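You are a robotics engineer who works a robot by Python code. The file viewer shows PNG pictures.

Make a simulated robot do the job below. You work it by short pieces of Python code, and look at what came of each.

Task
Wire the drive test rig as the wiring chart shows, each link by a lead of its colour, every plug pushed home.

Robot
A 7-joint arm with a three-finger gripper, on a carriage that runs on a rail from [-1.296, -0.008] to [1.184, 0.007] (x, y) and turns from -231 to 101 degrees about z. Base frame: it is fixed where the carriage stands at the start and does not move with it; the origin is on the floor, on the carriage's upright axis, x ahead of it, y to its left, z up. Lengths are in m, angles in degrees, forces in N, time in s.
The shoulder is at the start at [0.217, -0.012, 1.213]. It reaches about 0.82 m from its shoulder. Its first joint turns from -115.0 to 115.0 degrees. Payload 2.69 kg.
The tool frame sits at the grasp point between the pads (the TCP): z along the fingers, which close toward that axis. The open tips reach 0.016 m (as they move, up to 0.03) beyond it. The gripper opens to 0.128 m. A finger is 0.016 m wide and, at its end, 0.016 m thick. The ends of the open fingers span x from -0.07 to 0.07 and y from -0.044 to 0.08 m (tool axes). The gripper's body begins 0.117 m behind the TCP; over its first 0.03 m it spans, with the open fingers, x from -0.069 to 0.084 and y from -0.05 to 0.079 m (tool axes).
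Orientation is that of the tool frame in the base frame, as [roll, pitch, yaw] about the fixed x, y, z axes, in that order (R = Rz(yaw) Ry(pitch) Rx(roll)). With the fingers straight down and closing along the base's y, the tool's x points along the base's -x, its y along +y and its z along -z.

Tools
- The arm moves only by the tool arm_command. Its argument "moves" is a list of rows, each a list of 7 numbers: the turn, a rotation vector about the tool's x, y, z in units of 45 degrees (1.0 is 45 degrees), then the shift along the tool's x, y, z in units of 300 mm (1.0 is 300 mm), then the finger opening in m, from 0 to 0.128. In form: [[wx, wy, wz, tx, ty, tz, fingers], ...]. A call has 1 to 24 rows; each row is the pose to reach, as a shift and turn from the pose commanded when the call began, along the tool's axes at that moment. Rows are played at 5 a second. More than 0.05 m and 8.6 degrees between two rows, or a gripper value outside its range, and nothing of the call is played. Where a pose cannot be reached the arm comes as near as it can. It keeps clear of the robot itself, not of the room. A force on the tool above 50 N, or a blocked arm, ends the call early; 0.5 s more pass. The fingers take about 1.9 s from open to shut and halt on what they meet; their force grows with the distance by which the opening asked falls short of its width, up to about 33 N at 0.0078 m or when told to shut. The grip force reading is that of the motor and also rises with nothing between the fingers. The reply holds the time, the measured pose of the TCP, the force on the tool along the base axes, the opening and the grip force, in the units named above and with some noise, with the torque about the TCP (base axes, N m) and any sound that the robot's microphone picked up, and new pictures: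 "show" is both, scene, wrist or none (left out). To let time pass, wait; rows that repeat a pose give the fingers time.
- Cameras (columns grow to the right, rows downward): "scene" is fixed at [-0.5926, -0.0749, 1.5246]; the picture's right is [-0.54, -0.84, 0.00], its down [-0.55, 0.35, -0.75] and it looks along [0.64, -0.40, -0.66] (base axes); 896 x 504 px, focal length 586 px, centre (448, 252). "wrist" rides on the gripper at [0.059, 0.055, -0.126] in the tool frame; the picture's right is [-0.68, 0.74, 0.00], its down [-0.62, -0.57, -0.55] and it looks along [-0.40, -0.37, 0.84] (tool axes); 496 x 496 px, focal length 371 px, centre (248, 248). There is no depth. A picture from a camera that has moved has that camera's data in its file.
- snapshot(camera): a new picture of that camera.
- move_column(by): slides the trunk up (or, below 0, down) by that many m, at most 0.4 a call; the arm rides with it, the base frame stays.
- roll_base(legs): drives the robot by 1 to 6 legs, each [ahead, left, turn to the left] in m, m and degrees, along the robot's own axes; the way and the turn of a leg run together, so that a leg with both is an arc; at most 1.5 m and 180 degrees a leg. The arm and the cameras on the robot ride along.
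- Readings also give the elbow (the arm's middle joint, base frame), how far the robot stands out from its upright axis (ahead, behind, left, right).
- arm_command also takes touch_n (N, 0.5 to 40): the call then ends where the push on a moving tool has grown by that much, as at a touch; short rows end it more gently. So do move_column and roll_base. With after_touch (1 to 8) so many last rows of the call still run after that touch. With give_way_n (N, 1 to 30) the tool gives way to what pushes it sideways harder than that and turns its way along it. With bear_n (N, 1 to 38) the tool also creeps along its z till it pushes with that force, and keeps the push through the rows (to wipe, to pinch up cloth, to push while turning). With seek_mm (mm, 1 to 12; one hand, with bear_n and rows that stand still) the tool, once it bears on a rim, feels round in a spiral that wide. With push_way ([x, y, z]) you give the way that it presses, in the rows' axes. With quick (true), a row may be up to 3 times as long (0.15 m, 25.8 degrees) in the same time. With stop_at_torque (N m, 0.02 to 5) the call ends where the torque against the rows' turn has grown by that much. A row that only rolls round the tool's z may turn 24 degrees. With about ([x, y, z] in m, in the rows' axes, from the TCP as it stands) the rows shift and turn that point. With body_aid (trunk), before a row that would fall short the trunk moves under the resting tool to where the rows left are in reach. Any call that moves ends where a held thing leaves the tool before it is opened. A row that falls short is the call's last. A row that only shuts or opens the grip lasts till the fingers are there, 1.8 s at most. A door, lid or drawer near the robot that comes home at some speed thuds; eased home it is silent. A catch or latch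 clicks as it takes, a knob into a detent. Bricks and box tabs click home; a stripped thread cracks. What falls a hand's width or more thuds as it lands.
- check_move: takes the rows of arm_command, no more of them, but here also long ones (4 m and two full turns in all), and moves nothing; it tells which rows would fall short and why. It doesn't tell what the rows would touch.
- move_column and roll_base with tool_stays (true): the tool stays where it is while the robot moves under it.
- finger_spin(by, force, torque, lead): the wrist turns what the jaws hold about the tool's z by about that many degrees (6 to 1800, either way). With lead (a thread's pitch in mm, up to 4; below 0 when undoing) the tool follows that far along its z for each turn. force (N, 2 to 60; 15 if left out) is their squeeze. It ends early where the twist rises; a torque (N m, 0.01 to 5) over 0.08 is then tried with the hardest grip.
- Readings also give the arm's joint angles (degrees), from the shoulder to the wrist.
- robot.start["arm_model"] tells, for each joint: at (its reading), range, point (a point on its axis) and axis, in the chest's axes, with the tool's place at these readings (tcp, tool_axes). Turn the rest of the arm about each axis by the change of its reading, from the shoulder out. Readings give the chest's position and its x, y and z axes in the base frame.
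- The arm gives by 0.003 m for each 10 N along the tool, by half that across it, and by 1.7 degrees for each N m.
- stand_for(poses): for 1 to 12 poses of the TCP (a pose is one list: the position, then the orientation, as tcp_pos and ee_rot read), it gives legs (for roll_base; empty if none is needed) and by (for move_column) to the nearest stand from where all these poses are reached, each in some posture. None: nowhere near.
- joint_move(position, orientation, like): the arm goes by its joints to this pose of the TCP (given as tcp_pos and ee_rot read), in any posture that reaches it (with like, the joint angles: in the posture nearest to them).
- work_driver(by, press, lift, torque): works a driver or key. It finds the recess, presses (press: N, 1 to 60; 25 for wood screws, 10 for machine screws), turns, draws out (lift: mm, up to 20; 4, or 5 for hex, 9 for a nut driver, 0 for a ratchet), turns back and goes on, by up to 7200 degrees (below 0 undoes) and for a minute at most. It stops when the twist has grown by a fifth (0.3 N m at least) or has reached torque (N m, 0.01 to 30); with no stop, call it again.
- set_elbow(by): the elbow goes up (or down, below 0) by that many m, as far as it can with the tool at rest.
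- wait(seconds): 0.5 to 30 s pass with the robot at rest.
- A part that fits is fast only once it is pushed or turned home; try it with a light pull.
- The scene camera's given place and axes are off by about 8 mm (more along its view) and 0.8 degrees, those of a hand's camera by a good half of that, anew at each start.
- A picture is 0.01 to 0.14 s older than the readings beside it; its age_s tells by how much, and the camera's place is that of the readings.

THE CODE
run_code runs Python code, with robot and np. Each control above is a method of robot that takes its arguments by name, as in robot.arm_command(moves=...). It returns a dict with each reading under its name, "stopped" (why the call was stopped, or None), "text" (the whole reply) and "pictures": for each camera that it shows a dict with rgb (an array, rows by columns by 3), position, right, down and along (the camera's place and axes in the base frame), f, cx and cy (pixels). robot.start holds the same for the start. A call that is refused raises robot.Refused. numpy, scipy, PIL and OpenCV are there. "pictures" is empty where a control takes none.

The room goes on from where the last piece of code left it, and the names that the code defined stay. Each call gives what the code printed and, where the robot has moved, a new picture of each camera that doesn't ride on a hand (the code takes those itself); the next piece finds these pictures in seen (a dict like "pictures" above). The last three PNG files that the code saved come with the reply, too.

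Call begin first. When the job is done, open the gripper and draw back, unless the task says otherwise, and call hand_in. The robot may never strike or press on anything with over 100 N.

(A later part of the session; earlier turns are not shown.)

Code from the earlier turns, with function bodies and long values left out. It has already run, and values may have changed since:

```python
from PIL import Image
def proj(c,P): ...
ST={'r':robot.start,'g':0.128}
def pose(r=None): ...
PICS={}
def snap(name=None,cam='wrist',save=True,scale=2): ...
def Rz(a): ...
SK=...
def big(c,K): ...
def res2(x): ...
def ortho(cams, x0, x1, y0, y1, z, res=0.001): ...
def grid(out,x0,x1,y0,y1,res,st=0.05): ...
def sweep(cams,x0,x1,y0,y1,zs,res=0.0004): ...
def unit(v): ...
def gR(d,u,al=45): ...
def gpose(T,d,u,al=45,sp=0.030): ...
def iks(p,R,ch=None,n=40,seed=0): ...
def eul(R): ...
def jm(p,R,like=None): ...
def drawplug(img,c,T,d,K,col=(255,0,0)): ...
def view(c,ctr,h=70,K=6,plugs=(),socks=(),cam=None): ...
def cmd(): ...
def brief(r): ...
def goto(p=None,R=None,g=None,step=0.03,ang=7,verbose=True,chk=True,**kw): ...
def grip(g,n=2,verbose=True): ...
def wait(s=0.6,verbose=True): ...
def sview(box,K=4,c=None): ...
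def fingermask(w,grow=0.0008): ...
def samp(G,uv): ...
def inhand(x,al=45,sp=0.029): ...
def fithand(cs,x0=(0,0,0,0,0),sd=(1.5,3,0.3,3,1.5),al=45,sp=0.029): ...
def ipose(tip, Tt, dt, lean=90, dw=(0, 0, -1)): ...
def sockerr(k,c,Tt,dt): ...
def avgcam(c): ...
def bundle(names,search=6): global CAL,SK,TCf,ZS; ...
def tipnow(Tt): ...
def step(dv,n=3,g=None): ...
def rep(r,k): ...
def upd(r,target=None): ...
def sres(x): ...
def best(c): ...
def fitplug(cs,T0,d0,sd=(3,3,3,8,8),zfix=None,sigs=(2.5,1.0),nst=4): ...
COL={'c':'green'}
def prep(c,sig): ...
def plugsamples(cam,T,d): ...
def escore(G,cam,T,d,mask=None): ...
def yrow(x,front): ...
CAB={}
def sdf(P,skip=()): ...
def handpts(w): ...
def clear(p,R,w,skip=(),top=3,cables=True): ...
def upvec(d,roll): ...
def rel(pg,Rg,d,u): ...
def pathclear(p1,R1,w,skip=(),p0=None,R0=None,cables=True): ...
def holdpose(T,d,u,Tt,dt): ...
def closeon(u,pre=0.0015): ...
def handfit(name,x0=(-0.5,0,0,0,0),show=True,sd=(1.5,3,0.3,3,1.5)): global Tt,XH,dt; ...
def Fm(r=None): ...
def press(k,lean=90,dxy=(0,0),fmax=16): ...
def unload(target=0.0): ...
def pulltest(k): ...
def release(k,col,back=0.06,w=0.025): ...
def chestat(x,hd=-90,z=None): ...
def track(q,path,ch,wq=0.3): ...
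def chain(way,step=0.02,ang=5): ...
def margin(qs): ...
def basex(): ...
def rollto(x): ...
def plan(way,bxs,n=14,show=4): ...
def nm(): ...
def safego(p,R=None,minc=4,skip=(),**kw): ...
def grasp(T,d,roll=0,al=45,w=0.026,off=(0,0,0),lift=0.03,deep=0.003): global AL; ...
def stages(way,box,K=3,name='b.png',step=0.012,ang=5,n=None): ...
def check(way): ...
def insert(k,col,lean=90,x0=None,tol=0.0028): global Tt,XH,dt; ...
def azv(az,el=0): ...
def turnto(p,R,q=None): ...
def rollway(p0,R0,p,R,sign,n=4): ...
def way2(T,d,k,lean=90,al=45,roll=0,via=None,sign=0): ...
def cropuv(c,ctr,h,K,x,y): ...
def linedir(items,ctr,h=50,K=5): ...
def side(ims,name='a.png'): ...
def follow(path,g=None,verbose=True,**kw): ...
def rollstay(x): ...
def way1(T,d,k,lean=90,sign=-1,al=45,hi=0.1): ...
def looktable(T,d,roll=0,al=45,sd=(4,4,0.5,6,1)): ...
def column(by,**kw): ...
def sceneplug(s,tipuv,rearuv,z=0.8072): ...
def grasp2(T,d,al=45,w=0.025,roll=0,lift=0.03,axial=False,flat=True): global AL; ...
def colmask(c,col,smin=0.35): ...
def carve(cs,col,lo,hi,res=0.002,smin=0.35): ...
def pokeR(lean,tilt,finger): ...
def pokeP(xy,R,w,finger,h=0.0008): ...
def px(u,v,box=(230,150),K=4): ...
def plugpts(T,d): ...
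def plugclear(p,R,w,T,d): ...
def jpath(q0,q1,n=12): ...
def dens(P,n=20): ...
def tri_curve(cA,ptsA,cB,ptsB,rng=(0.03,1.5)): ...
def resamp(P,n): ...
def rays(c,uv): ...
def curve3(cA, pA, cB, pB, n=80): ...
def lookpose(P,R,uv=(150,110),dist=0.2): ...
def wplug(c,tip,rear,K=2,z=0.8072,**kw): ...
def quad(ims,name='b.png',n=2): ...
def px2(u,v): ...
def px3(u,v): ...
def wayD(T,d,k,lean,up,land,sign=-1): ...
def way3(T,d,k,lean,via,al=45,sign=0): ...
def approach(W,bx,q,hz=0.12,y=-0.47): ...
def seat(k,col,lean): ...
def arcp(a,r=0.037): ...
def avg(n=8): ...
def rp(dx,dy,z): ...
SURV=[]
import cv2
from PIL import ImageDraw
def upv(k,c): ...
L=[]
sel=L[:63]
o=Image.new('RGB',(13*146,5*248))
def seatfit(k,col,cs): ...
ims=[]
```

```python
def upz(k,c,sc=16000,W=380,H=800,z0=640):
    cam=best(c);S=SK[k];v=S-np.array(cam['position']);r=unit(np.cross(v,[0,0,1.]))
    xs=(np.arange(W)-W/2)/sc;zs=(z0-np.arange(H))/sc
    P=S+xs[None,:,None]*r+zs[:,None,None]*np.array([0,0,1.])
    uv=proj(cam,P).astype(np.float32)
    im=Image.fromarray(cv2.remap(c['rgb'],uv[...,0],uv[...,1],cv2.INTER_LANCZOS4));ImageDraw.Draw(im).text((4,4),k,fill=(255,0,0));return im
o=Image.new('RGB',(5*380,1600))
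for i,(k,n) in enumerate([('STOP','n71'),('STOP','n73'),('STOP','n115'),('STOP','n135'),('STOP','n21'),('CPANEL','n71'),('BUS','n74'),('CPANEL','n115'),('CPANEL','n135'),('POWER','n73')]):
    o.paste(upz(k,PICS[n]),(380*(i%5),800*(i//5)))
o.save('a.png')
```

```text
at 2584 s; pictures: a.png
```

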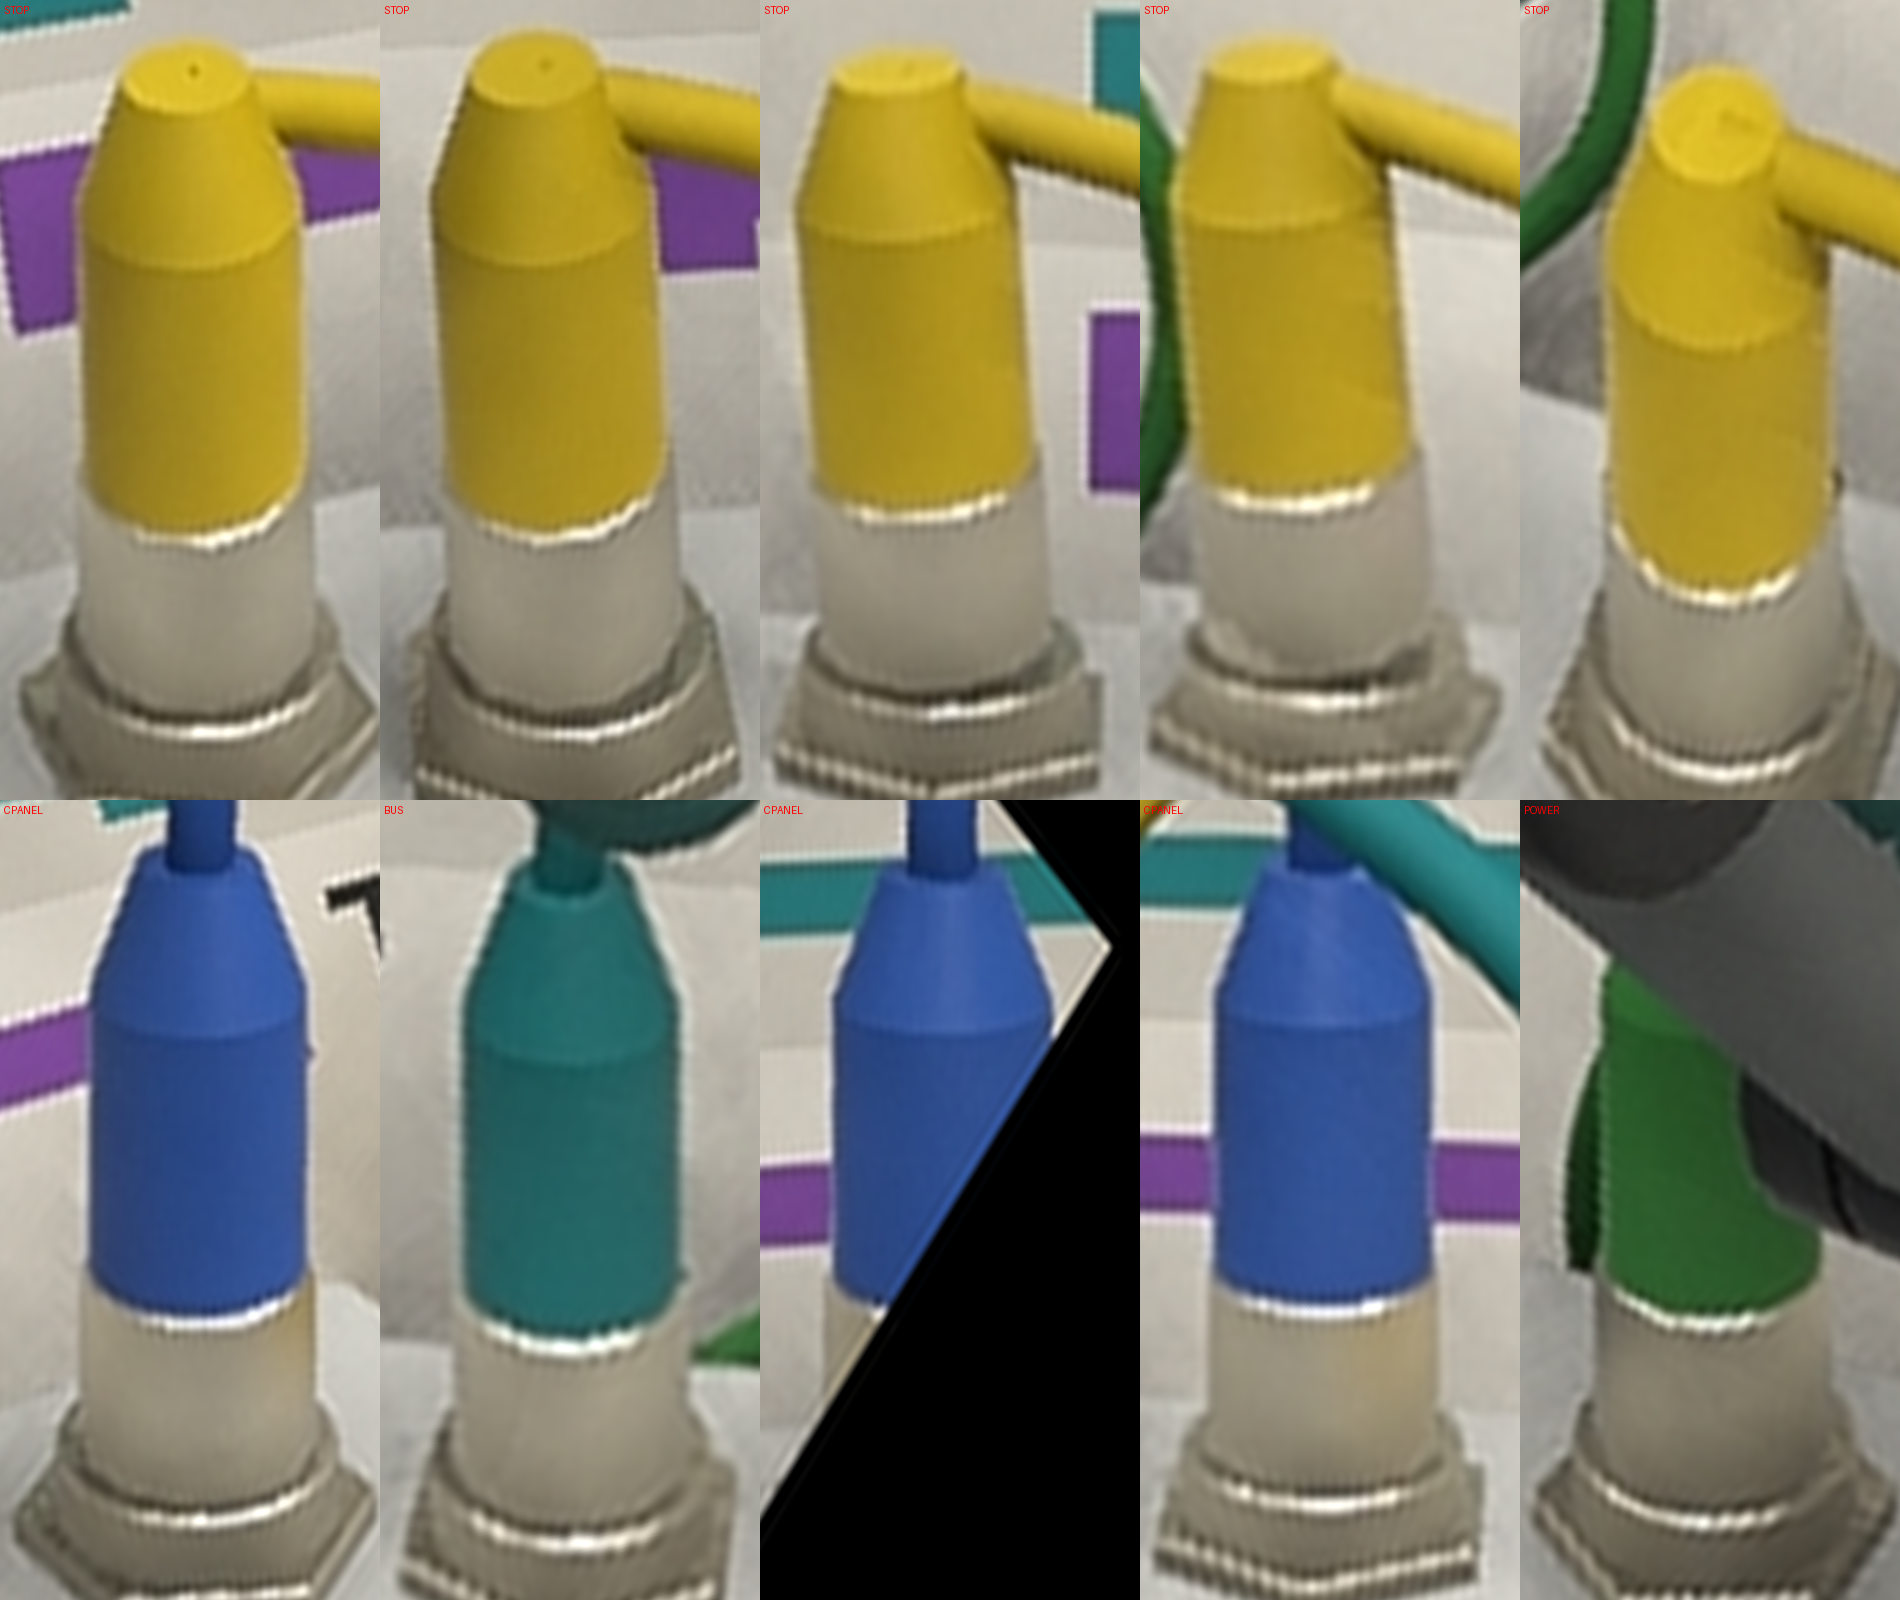

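```python
def tR(lean,tilt,spin=0):
    # tool pointing down, body leaning by tilt toward azimuth lean, finger A on the lean side, then spun about z
    e=np.array([np.cos(np.radians(lean)),np.sin(np.radians(lean)),0]); return gR([0,0,-1],e,tilt)@Rz(spin)
safego(np.array([0.18,-0.46,1.08]),step=0.02)
VV=[]
for dx,ln,tl in ((0.0,90,25),(0.07,70,25),(-0.07,110,25)):
    R=tR(ln,tl); p=lookpose(SK['STOP']+[0,0,0.03],R,(230,150),0.30)
    print(p,clear(p,R,0.1,(),3,False),check([(p,R)]))
```

```text
[ 0.1514 -0.6017  1.0163] [(89.3, 'skJ3I', 'Atip'), (91.0, 'skJ3O', 'Atip'), (107.2, 'skJ1O', 'Atip')] every row is in reach
[ 0.1839 -0.6066  1.0163] [(87.3, 'skJ1O', 'Atip'), (90.1, 'skJ3I', 'Atip'), (102.8, 'skJ1I', 'Atip')] every row is in reach
[ 0.1193 -0.6082  1.0163] [(87.5, 'skJ3O', 'Atip'), (89.4, 'skJ5I', 'Atip'), (102.0, 'skJ3I', 'Atip')] every row is in reach
at 2586 s; pictures: scene
```

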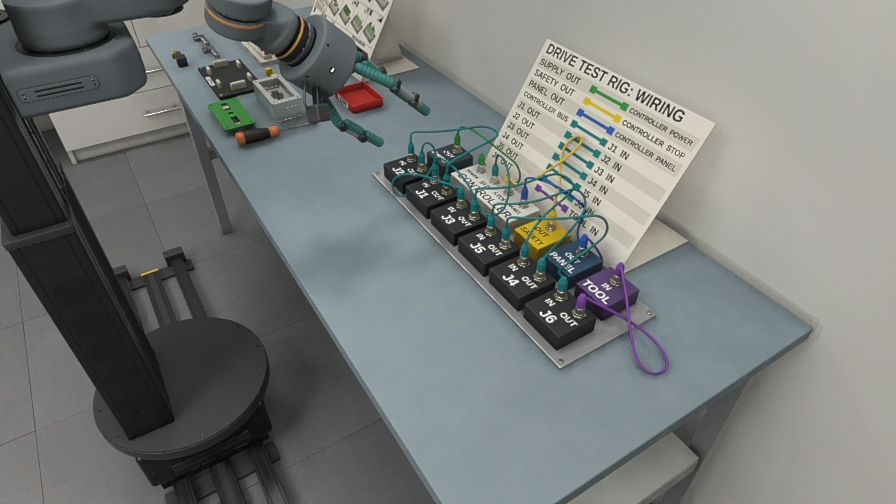

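```python
for ln,tl in ((60,25),(90,15),(115,25)):
    R=tR(ln,tl); p=lookpose(SK['STOP']+[0,0,0.03],R,(230,150),0.31)
    safego(p,R,step=0.015); wait(0.6,False); VV.append(snap(nm(),save=False))
def upright(c,ctr,h=130,K=4):
    cam=best(c); u,v=proj(cam,ctr); u2,v2=proj(cam,np.array(ctr)+[0,-0.02,0.0])
    ang=np.degrees(np.arctan2(u2-u,-(v2-v)))
    M=cv2.getRotationMatrix2D((float(u),float(v)),ang,K); M[:,2]+=[h*K-u,h*K-v]
    return Image.fromarray(cv2.warpAffine(c['rgb'],M,(2*h*K,2*h*K),flags=cv2.INTER_CUBIC)),M
UP=[upright(c,SK['STOP']+[0,0.02,0.03],h=120,K=4) for c in VV]
for (im,M),n in zip(UP,'abc'): im.save(n+'.png')
```

```text
Traceback (most recent call last):
  File "code250", line 3, in <module>
    safego(p,R,step=0.015); wait(0.6,False); VV.append(snap(nm(),save=False))
    ~~~~~~^^^^^^^^^^^^^^^^
  File "code50", line 10, in safego
    return goto(p,R,**kw)
  File "code24", line 37, in goto
    if not t.startswith('every row'): raise RuntimeError(t)
                                      ^^^^^^^^^^^^^^^^^^^^^
RuntimeError: would fall short: row 1 (row 1: the arm is stretched; short by 0.005 m and 3.0 degrees; no clear posture reaches the last pose from here; it does with the tool turned by [-14.0, 4.0, -4.0] degrees about the base axes; with body_aid the robot looks for a place from which the rows are in reach)
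at 2592 s; pictures: scene
```

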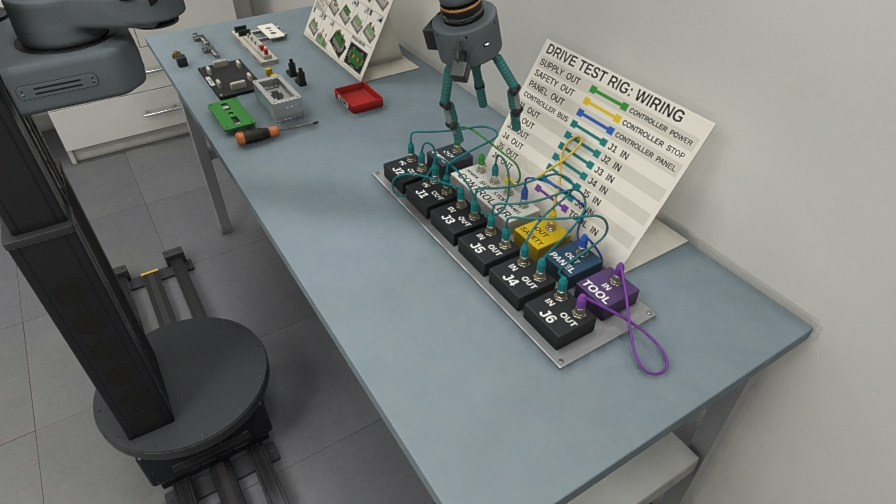

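```python
safego(np.array([0.17,-0.50,1.09]),tR(90,25),step=0.02)
rollto(0.36)
R=tR(115,25); p=lookpose(SK['STOP']+[0,0,0.03],R,(230,150),0.31)
safego(np.array([p[0],-0.55,1.09]),R,step=0.02); safego(p,R,step=0.015); wait(0.6,False); VV.append(snap(nm(),save=False))
def upright(c,ctr,h=130,K=4):
    cam=best(c); u,v=proj(cam,ctr); u2,v2=proj(cam,np.array(ctr)+[0,-0.02,0.0])
    ang=np.degrees(np.arctan2(u2-u,-(v2-v)))
    M=cv2.getRotationMatrix2D((float(u),float(v)),ang,K); M[:,2]+=[h*K-u,h*K-v]
    return Image.fromarray(cv2.warpAffine(c['rgb'],M,(2*h*K,2*h*K),flags=cv2.INTER_CUBIC)),M
UP=[upright(c,SK['STOP']+[0,0.02,0.03],h=120,K=4) for c in VV]
for (im,M),n in zip(UP,'abc'): im.save(n+'.png')
print(len(VV),ST['r']['joint angles'])
```

```text
base [0.3592, -0.0009, -90.5] [-0.0533, -0.5033, 1.0917] None
3 [13.1, 28.9, 42.4, 99.3, -127.5, -41.4, -0.4]
at 2601 s; pictures: scene, a.png, b.png, c.png
```

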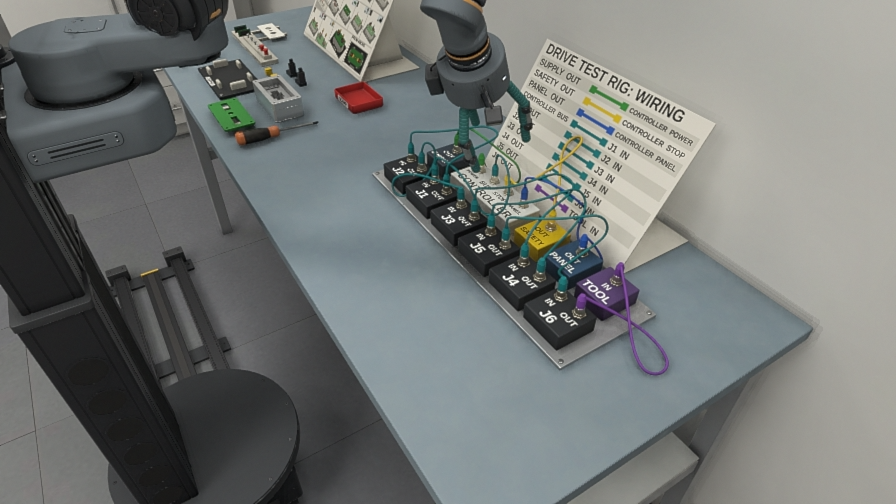

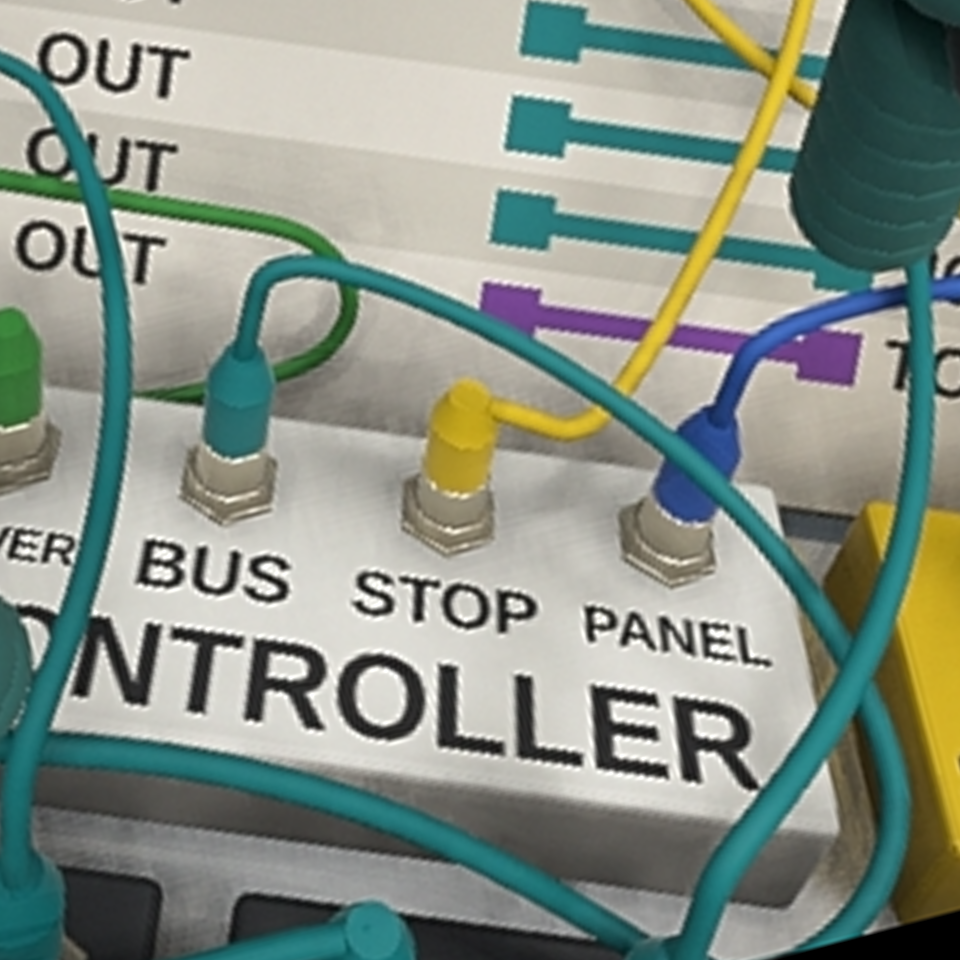

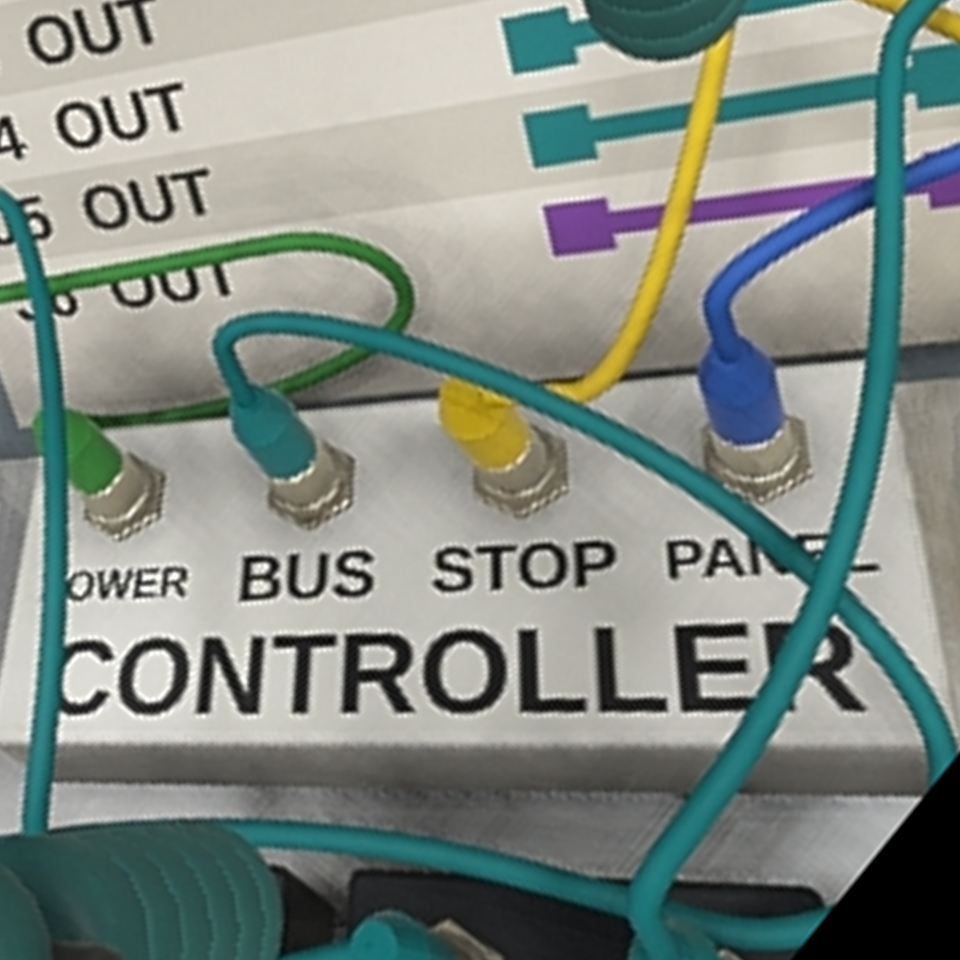

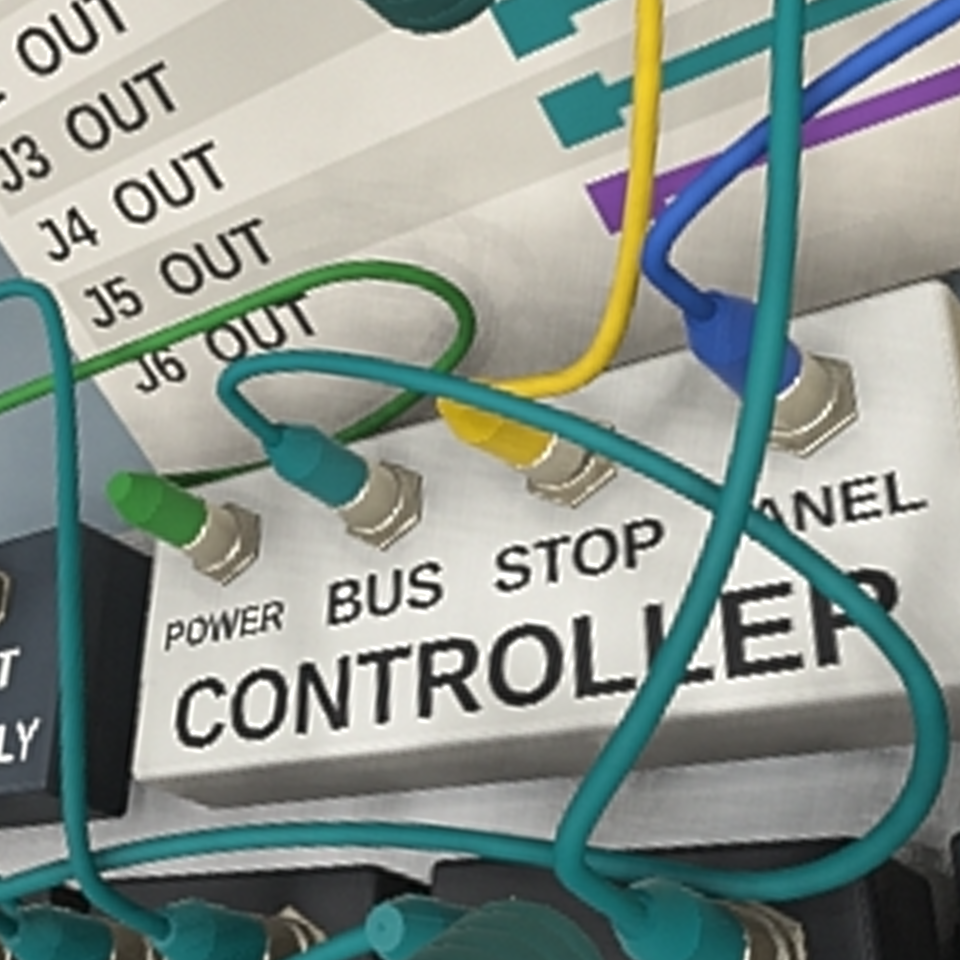

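```python
def back(i,pts):
    Mi=cv2.invertAffineTransform(UP[i][1]); P=np.array(pts,float); return P@Mi[:,:2].T+Mi[:,2]
def tri3(tr,ref=1,n=30):
    cams=[best(c) for c in VV]; pl=[resamp(back(i,tr[i]),300) for i in range(3)]
    A=resamp(back(ref,tr[ref]),n); rr=rays(cams[ref],A); o=np.array(cams[ref]['position']); out=[];er=[]
    for r in rr:
        P=o+np.linspace(0.15,0.42,400)[:,None]*r; e=0
        for i in range(3):
            if i!=ref: e=e+np.linalg.norm(proj(cams[i],P)[:,None]-pl[i][None],axis=2).min(1)**2
        e=e+1e3*(P[:,2]<0.845)
        j=e.argmin(); out.append(P[j]);er.append(np.sqrt(e[j]))
    return np.array(out),np.array(er)
TR={'bus':[[(245,350),(255,295),(285,266),(340,272),(450,315),(550,367),(650,430),(750,520),(830,620),(885,730),(897,820),(870,905),(810,950)],
           [(245,398),(225,350),(240,327),(290,322),(400,347),(520,392),(640,450),(760,530),(860,620),(920,700),(942,770)],
           [(280,437),(240,408),(230,380),(280,360),(380,372),(500,403),(620,450),(740,513),(850,595),(915,680),(932,750),(900,840),(840,878)]],
    'j3o':[[(690,950),(715,880),(790,770),(860,670),(905,550),(922,420),(915,270)],
           [(660,950),(645,895),(680,835),(760,710),(830,580),(875,410),(888,250),(890,100)],
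           [(640,920),(575,870),(590,810),(670,670),(735,510),(770,330),(785,150),(790,0)]],
    'yel':[[(490,408),(565,430),(600,415),(650,350),(720,220),(775,90),(803,0)],
           [(490,398),(570,395),(605,375),(650,300),(690,180),(720,40)],
           [(470,398),(560,385),(595,365),(625,290),(643,150),(650,0)]],
    'blu':[[(720,415),(735,370),(770,335),(860,303),(955,288)],
           [(730,350),(715,305),(740,270),(830,215),(950,160)],
           [(705,305),(660,265),(670,215),(770,135),(950,10)]],
    'j1o':[[(15,870),(20,770),(70,620),(110,480),(117,330),(90,180),(50,90),(0,60)],
           [(35,830),(48,650),(55,450),(45,310),(20,215)],
           [(165,935),(90,885),(72,750),(68,500),(58,330),(35,290)]]}
C3={}
for k,tr in TR.items():
    P,e=tri3(tr,n=14); C3[k]=P; print(k); print(np.c_[(P-SK['STOP'])*1000,e].round())
```

```text
bus
[[ 49.   0.  35.   0.]
 [ 43.  -2.  57.   1.]
 [ 29.  -3.  56.   0.]
 [ 14.   3.  57.   0.]
 [ -0.  10.  58.   1.]
 [-13.  17.  58.   1.]
 [-24.  23.  57.   0.]
 [-34.  29.  54.   0.]
 [-43.  35.  51.   0.]
 [-51.  42.  47.   0.]
 [-59.  48.  42.   1.]
 [-65.  55.  37.   1.]
 [-70.  63.  31.   1.]
 [-71.  72.  24.   1.]]
j3o
[[-29. 103.  41.   2.]
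 [-30.  97.  54.   2.]
 [-36.  90.  58.   1.]
 [-43.  82.  60.   2.]
 [-48.  74.  61.   3.]
 [-54.  66.  62.   3.]
 [-59.  57.  63.   2.]
 [-64.  47.  64.   1.]
 [-68.  37.  66.   1.]
 [-71.  26.  67.   1.]
 [-73.  14.  68.   1.]
 [-75.   2.  70.   1.]
 [-78. -11.  70.   0.]
 [-80. -27.  69.  11.]]
yel
[[ -2.   2.  30.   0.]
 [ -8.   1.  25.   1.]
 [-15.  -1.  21.   0.]
 [-21.  -4.  22.   1.]
 [-28.  -6.  27.   1.]
 [-32. -10.  32.   0.]
 [-35. -16.  36.   0.]
 [-39. -21.  39.   1.]
 [-42. -26.  43.   1.]
 [-45. -31.  47.   1.]
 [-47. -36.  51.   1.]
 [-50. -42.  54.   0.]
 [-52. -47.  59.   0.]
 [-54. -52.  63.   4.]]
blu
[[-48.  -1.  35.   1.]
 [-46.  -0.  44.   1.]
 [-47.  -1.  51.   1.]
 [-50.  -2.  56.   1.]
 [-54.  -2.  60.   0.]
 [-57.  -3.  64.   0.]
 [-61.  -3.  67.   1.]
 [-65.  -5.  67.   1.]
 [-68.  -7.  66.   1.]
 [-72. -11.  62.   0.]
 [-76. -15.  58.   1.]
 [-81. -21.  52.   2.]
 [-85. -28.  45.   3.]
 [-90. -33.  41.   2.]]
j1o
[[ 68.  94.  60.   1.]
 [ 67.  87.  63.   1.]
 [ 66.  81.  67.   0.]
 [ 65.  74.  70.   1.]
 [ 65.  66.  72.   1.]
 [ 65.  58.  73.   1.]
 [ 66.  49.  74.   0.]
 [ 68.  40.  73.   1.]
 [ 70.  29.  72.   1.]
 [ 74.  18.  70.   1.]
 [ 77.   6.  69.   0.]
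 [ 82.  -7.  67.   0.]
 [ 88. -20.  66.   0.]
 [ 95. -34.  65.   2.]]
at 2601 s; pictures: none, as the robot has not moved
```

```python
for k,P in C3.items(): CAB[k]=resamp(P,60)
for al,sp in ((45,0.030),(50,0.032),(55,0.033)):
    T_,d_=inhand([-1.2,0.4,0,0.7,-0.5],al,sp)
    for ln in (50,60,70,80,90):
        p,R=ipose(SK['STOP']-[0,0,0.008],T_,d_,ln)
        worst={}
        for b in np.arange(0,0.1,0.005):
            for dd,n,l in clear(p+[0,0,0.001]-R[:,2]*b,R,0.025,('STOP',),30,True):
                if n not in worst or dd<worst[n][0]: worst[n]=(dd,l,round(b*1000))
        print(al,ln,' '.join('%s:%.0f%s@%d'%(n,*v) for n,v in sorted(worst.items(),key=lambda t:t[1][0])[:8]))
```

```text
45 50 cab_j1o:-11Aprox@5 cab_bus:-6Ckn@0 cab_yel:1Btip@0 ctrl:1Atip@0 skBUS:4Ckn@0 skCPANEL:22Btip@0 skJ1O:25Akn@15 cab_blu:27Btip@0
45 60 cab_bus:-2Ckn@0 cab_yel:-0Btip@0 ctrl:1Atip@0 cab_j1o:2Akn@25 skBUS:5Ckn@0 skCPANEL:19Btip@0 skJ3I:23Akn@0 skJ1O:24Akn@15
45 70 cab_bus:-3Bkn@0 cab_yel:-1Btip@0 ctrl:1Atip@0 skBUS:9Ckn@0 cab_j1o:11Ckn@5 skJ3I:13Akn@0 skCPANEL:17Btip@0 cab_blu:23Btip@0
45 80 cab_bus:-6Bkn@0 cab_yel:-2Btip@0 ctrl:1Atip@0 skJ3I:10Akn@0 skBUS:14Ckn@0 skCPANEL:15Btip@0 cab_j1o:18Ckn@5 cab_blu:22Btip@0
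45 90 cab_bus:-10Bkn@5 cab_yel:-4Btip@0 ctrl:1Atip@0 skJ3I:11Akn@0 cab_j3o:15Akn@15 skBUS:15Ctip@0 skCPANEL:15Btip@0 skJ3O:19Akn@0
50 50 cab_j1o:-10Aprox@25 cab_bus:-4Ckn@0 ctrl:2Atip@0 cab_yel:2Btip@0 skBUS:3Ckn@0 skJ1O:18Akn@20 skCPANEL:22Btip@0 cab_blu:27Btip@0
50 60 cab_j1o:-1Akn@30 cab_yel:1Btip@0 cab_bus:1Ckn@0 ctrl:2Atip@0 skBUS:5Ckn@0 skJ1O:17Aprox@0 skCPANEL:19Btip@0 skJ3I:21Akn@0
50 70 cab_bus:-1Bkn@0 cab_yel:-0Btip@0 ctrl:2Atip@0 cab_j1o:7Ckn@10 skJ3I:9Akn@5 skBUS:10Ckn@0 skCPANEL:17Btip@0 cab_blu:22Btip@0
50 80 cab_bus:-5Bkn@0 cab_yel:-1Btip@0 ctrl:2Atip@0 skJ3I:5Akn@5 skBUS:14Cf@0 skCPANEL:15Btip@0 cab_j1o:16Ckn@5 cab_blu:21Btip@0
50 90 cab_bus:-7Bkn@0 cab_yel:-2Btip@0 ctrl:2Atip@0 skJ3I:6Akn@5 cab_j3o:13Akn@15 skJ3O:15Akn@5 skBUS:15Ctip@0 skCPANEL:15Btip@0
55 50 cab_j1o:-8Af@35 cab_bus:-2Ckn@0 ctrl:1Atip@0 cab_yel:2Btip@0 skBUS:2Ckn@0 skJ1O:10Akn@25 skJ2O:22box2@0 skCPANEL:22Btip@0
55 60 cab_j1o:-4Ckn@10 ctrl:1Atip@0 cab_yel:1Btip@0 cab_bus:3Ckn@0 skBUS:5Ckn@0 skJ1O:9Aprox@0 skJ3I:19Akn@5 skCPANEL:19Btip@0
55 70 cab_yel:-0Btip@0 ctrl:1Atip@0 cab_bus:2Bkn@0 cab_j1o:3Ckn@15 skJ3I:4Akn@10 skBUS:10Ckn@0 skCPANEL:17Btip@0 skJ1O:17Akn@25
55 80 cab_bus:-2Bkn@0 skJ3I:-1Akn@10 cab_yel:-1Btip@0 ctrl:1Atip@0 cab_j1o:14Ckn@10 skBUS:14Cf@0 skCPANEL:15Btip@0 cab_blu:21Btip@0
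55 90 cab_bus:-6Bkn@0 cab_yel:-2Btip@0 skJ3I:0Akn@10 ctrl:1Atip@0 skJ3O:11Akn@10 cab_j3o:12Akn@20 skBUS:15Ctip@0 skCPANEL:15Btip@0
at 2601 s; pictures: none, as the robot has not moved
```

```python
AL=50;SP=0.032;LN=66;COL['c']='yellow'
T_,d_=inhand([-1.2,0.4,0,0.7,-0.5],AL,SP)
pS,RS=ipose(SK['STOP']-[0,0,0.008],T_,d_,LN)
safego(np.array([0.16,-0.54,1.08]),step=0.02); grip(0.025,1,False)
p1=pS+[0,0,0.001]-RS[:,2]*0.15
print(p1,check([(np.array([0.19,-0.54,1.06]),RS),(p1,RS),(pS,RS),(pS+[0,0,0.03],RS)]))
plan([(p1,RS),(pS,RS),(pS+[0,0,0.03],RS)],[0.36,0.45,0.55])
```

```text
[ 0.2115 -0.5663  0.978 ] every row is in reach
plan 40 0.36 [-54.  95.  54. 127.  -1. -60. -75.] [ 59.  42.  75.  24. 162. 105.  97.] 4
plan 39 0.45 [-37.  90.  55. 121. -16. -55. -73.] [ 76.  47.  76.  29. 148. 110.  99.] 5
plan 38 0.55 [-16.  78.  56. 114. -31. -50. -68.] [ 96.  59.  75.  37. 133. 115. 104.] 5
plan 38 0.55 [ -6.  66.  55. 121. -24. -55. -73.] [107.  71.  76.  30. 141. 110. 100.] 5
at 2604 s; pictures: scene
```

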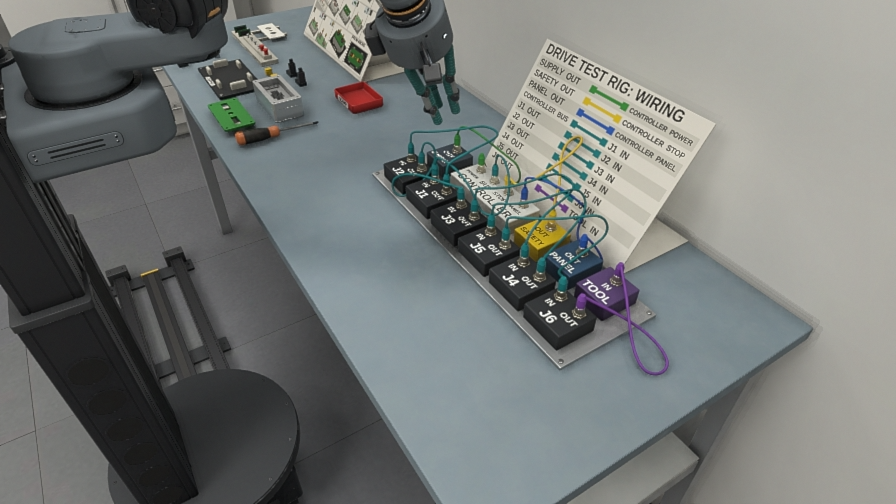

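```python
safego(np.array([0.20,-0.55,1.06]),RS,step=0.02); safego(p1,RS,step=0.015)
goto(pS+[0,0,0.001]-RS[:,2]*0.06,RS,step=0.01,touch_n=3,verbose=False); wait(0.6,False)
c=snap(nm(),save=False)
Tv,dv=SK['STOP']-[0,0,0.008],np.array([0,0.001,-1.])
side([Image.fromarray(big(c,2)),view(c,SK['STOP']+[0,0,0.012],h=62,K=8,plugs=[(Tv,unit(dv))],socks=[SK['STOP']])])
sview((400,110,600,260),7).save('b.png'); print(ST['r']['joint angles'])
```

```text
[-43.3, 79.9, 66.5, 110.9, 1.1, -56.4, -74.5]
at 2613 s; pictures: scene, a.png, b.png
```

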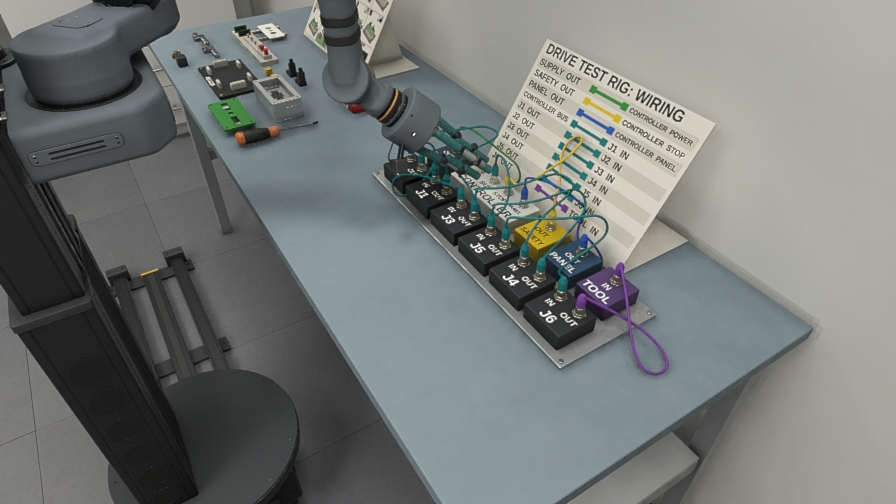

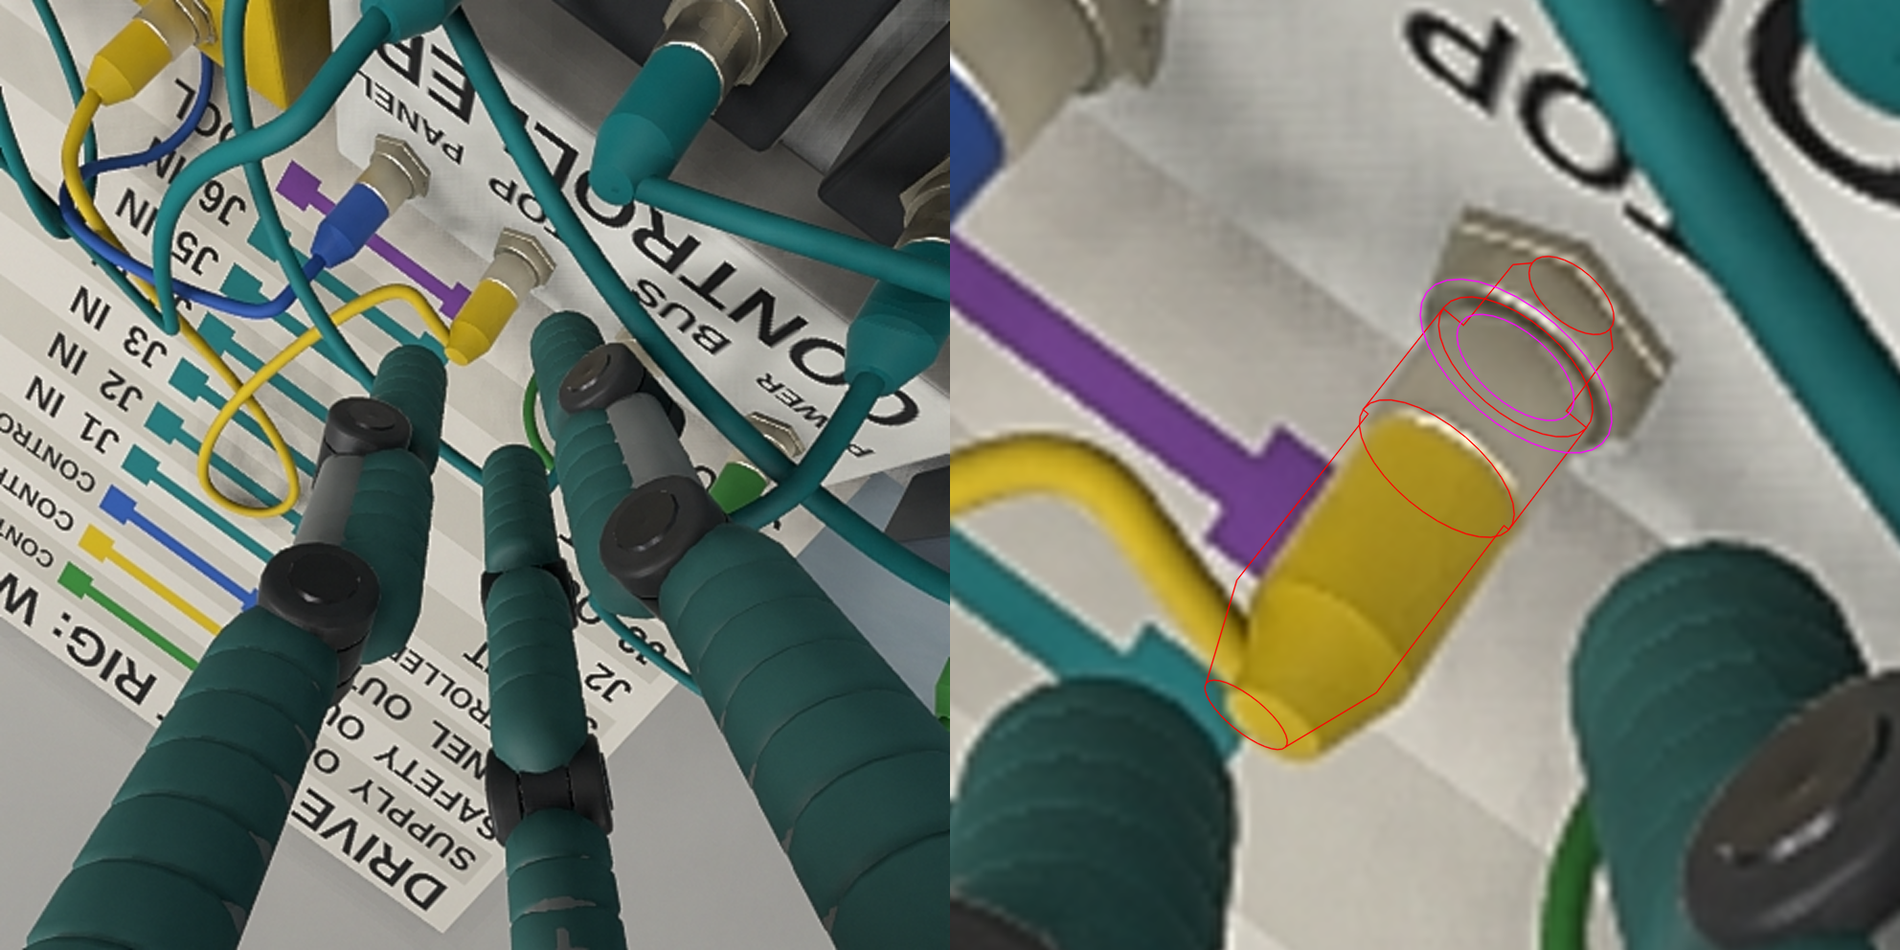

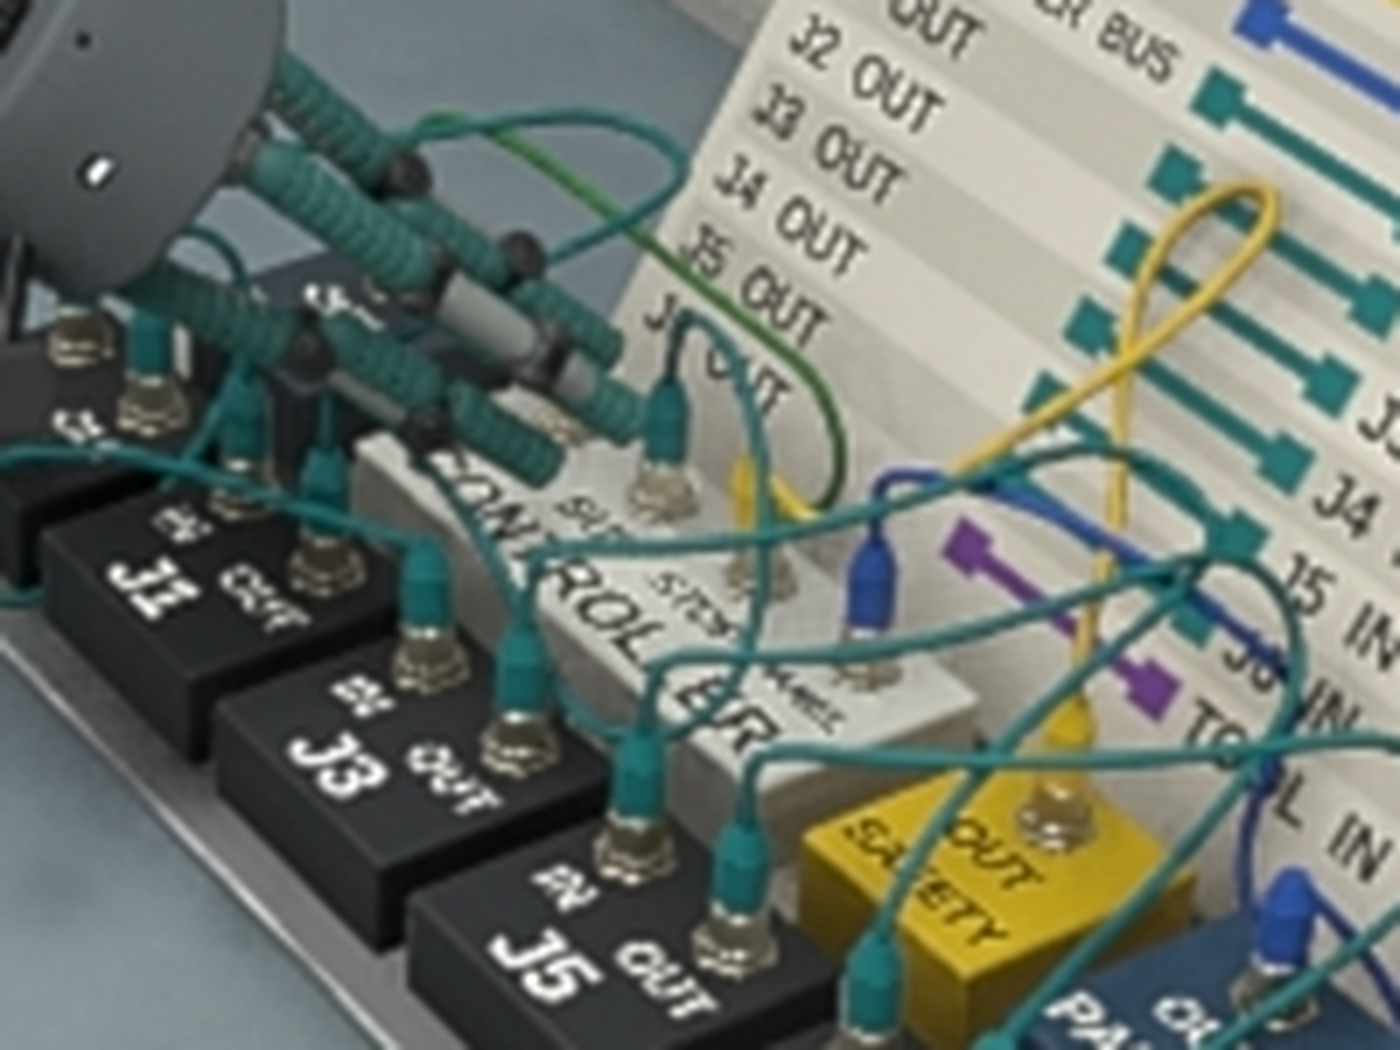

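```python
ims=[];ss=[]
for b in (0.035,0.017,0.0):
    r=goto(pS+[0,0,0.0012]-RS[:,2]*b,RS,step=0.004,touch_n=2.5,verbose=False); F=Fm(); c=snap(nm(),save=False)
    print(b,r['stopped'],F.round(1),((pose()[0]-pS)*1000).round(1))
    ims.append(view(c,(250,210),h=100,K=3)); ss.append(sview((440,130,560,230),5))
    if r['stopped']: break
side(ims);side(ss,'b.png')
```

```text
0.035 None [ 0.6  0.3 -0.5] [11.1 25.2 22.5]
0.017 None [-0.3  0.   0.4] [ 5.4 12.  11.5]
0.0 None [-0.4  0.2 -0.1] [0.2 0.1 1.4]
at 2617 s; pictures: scene, a.png, b.png
```

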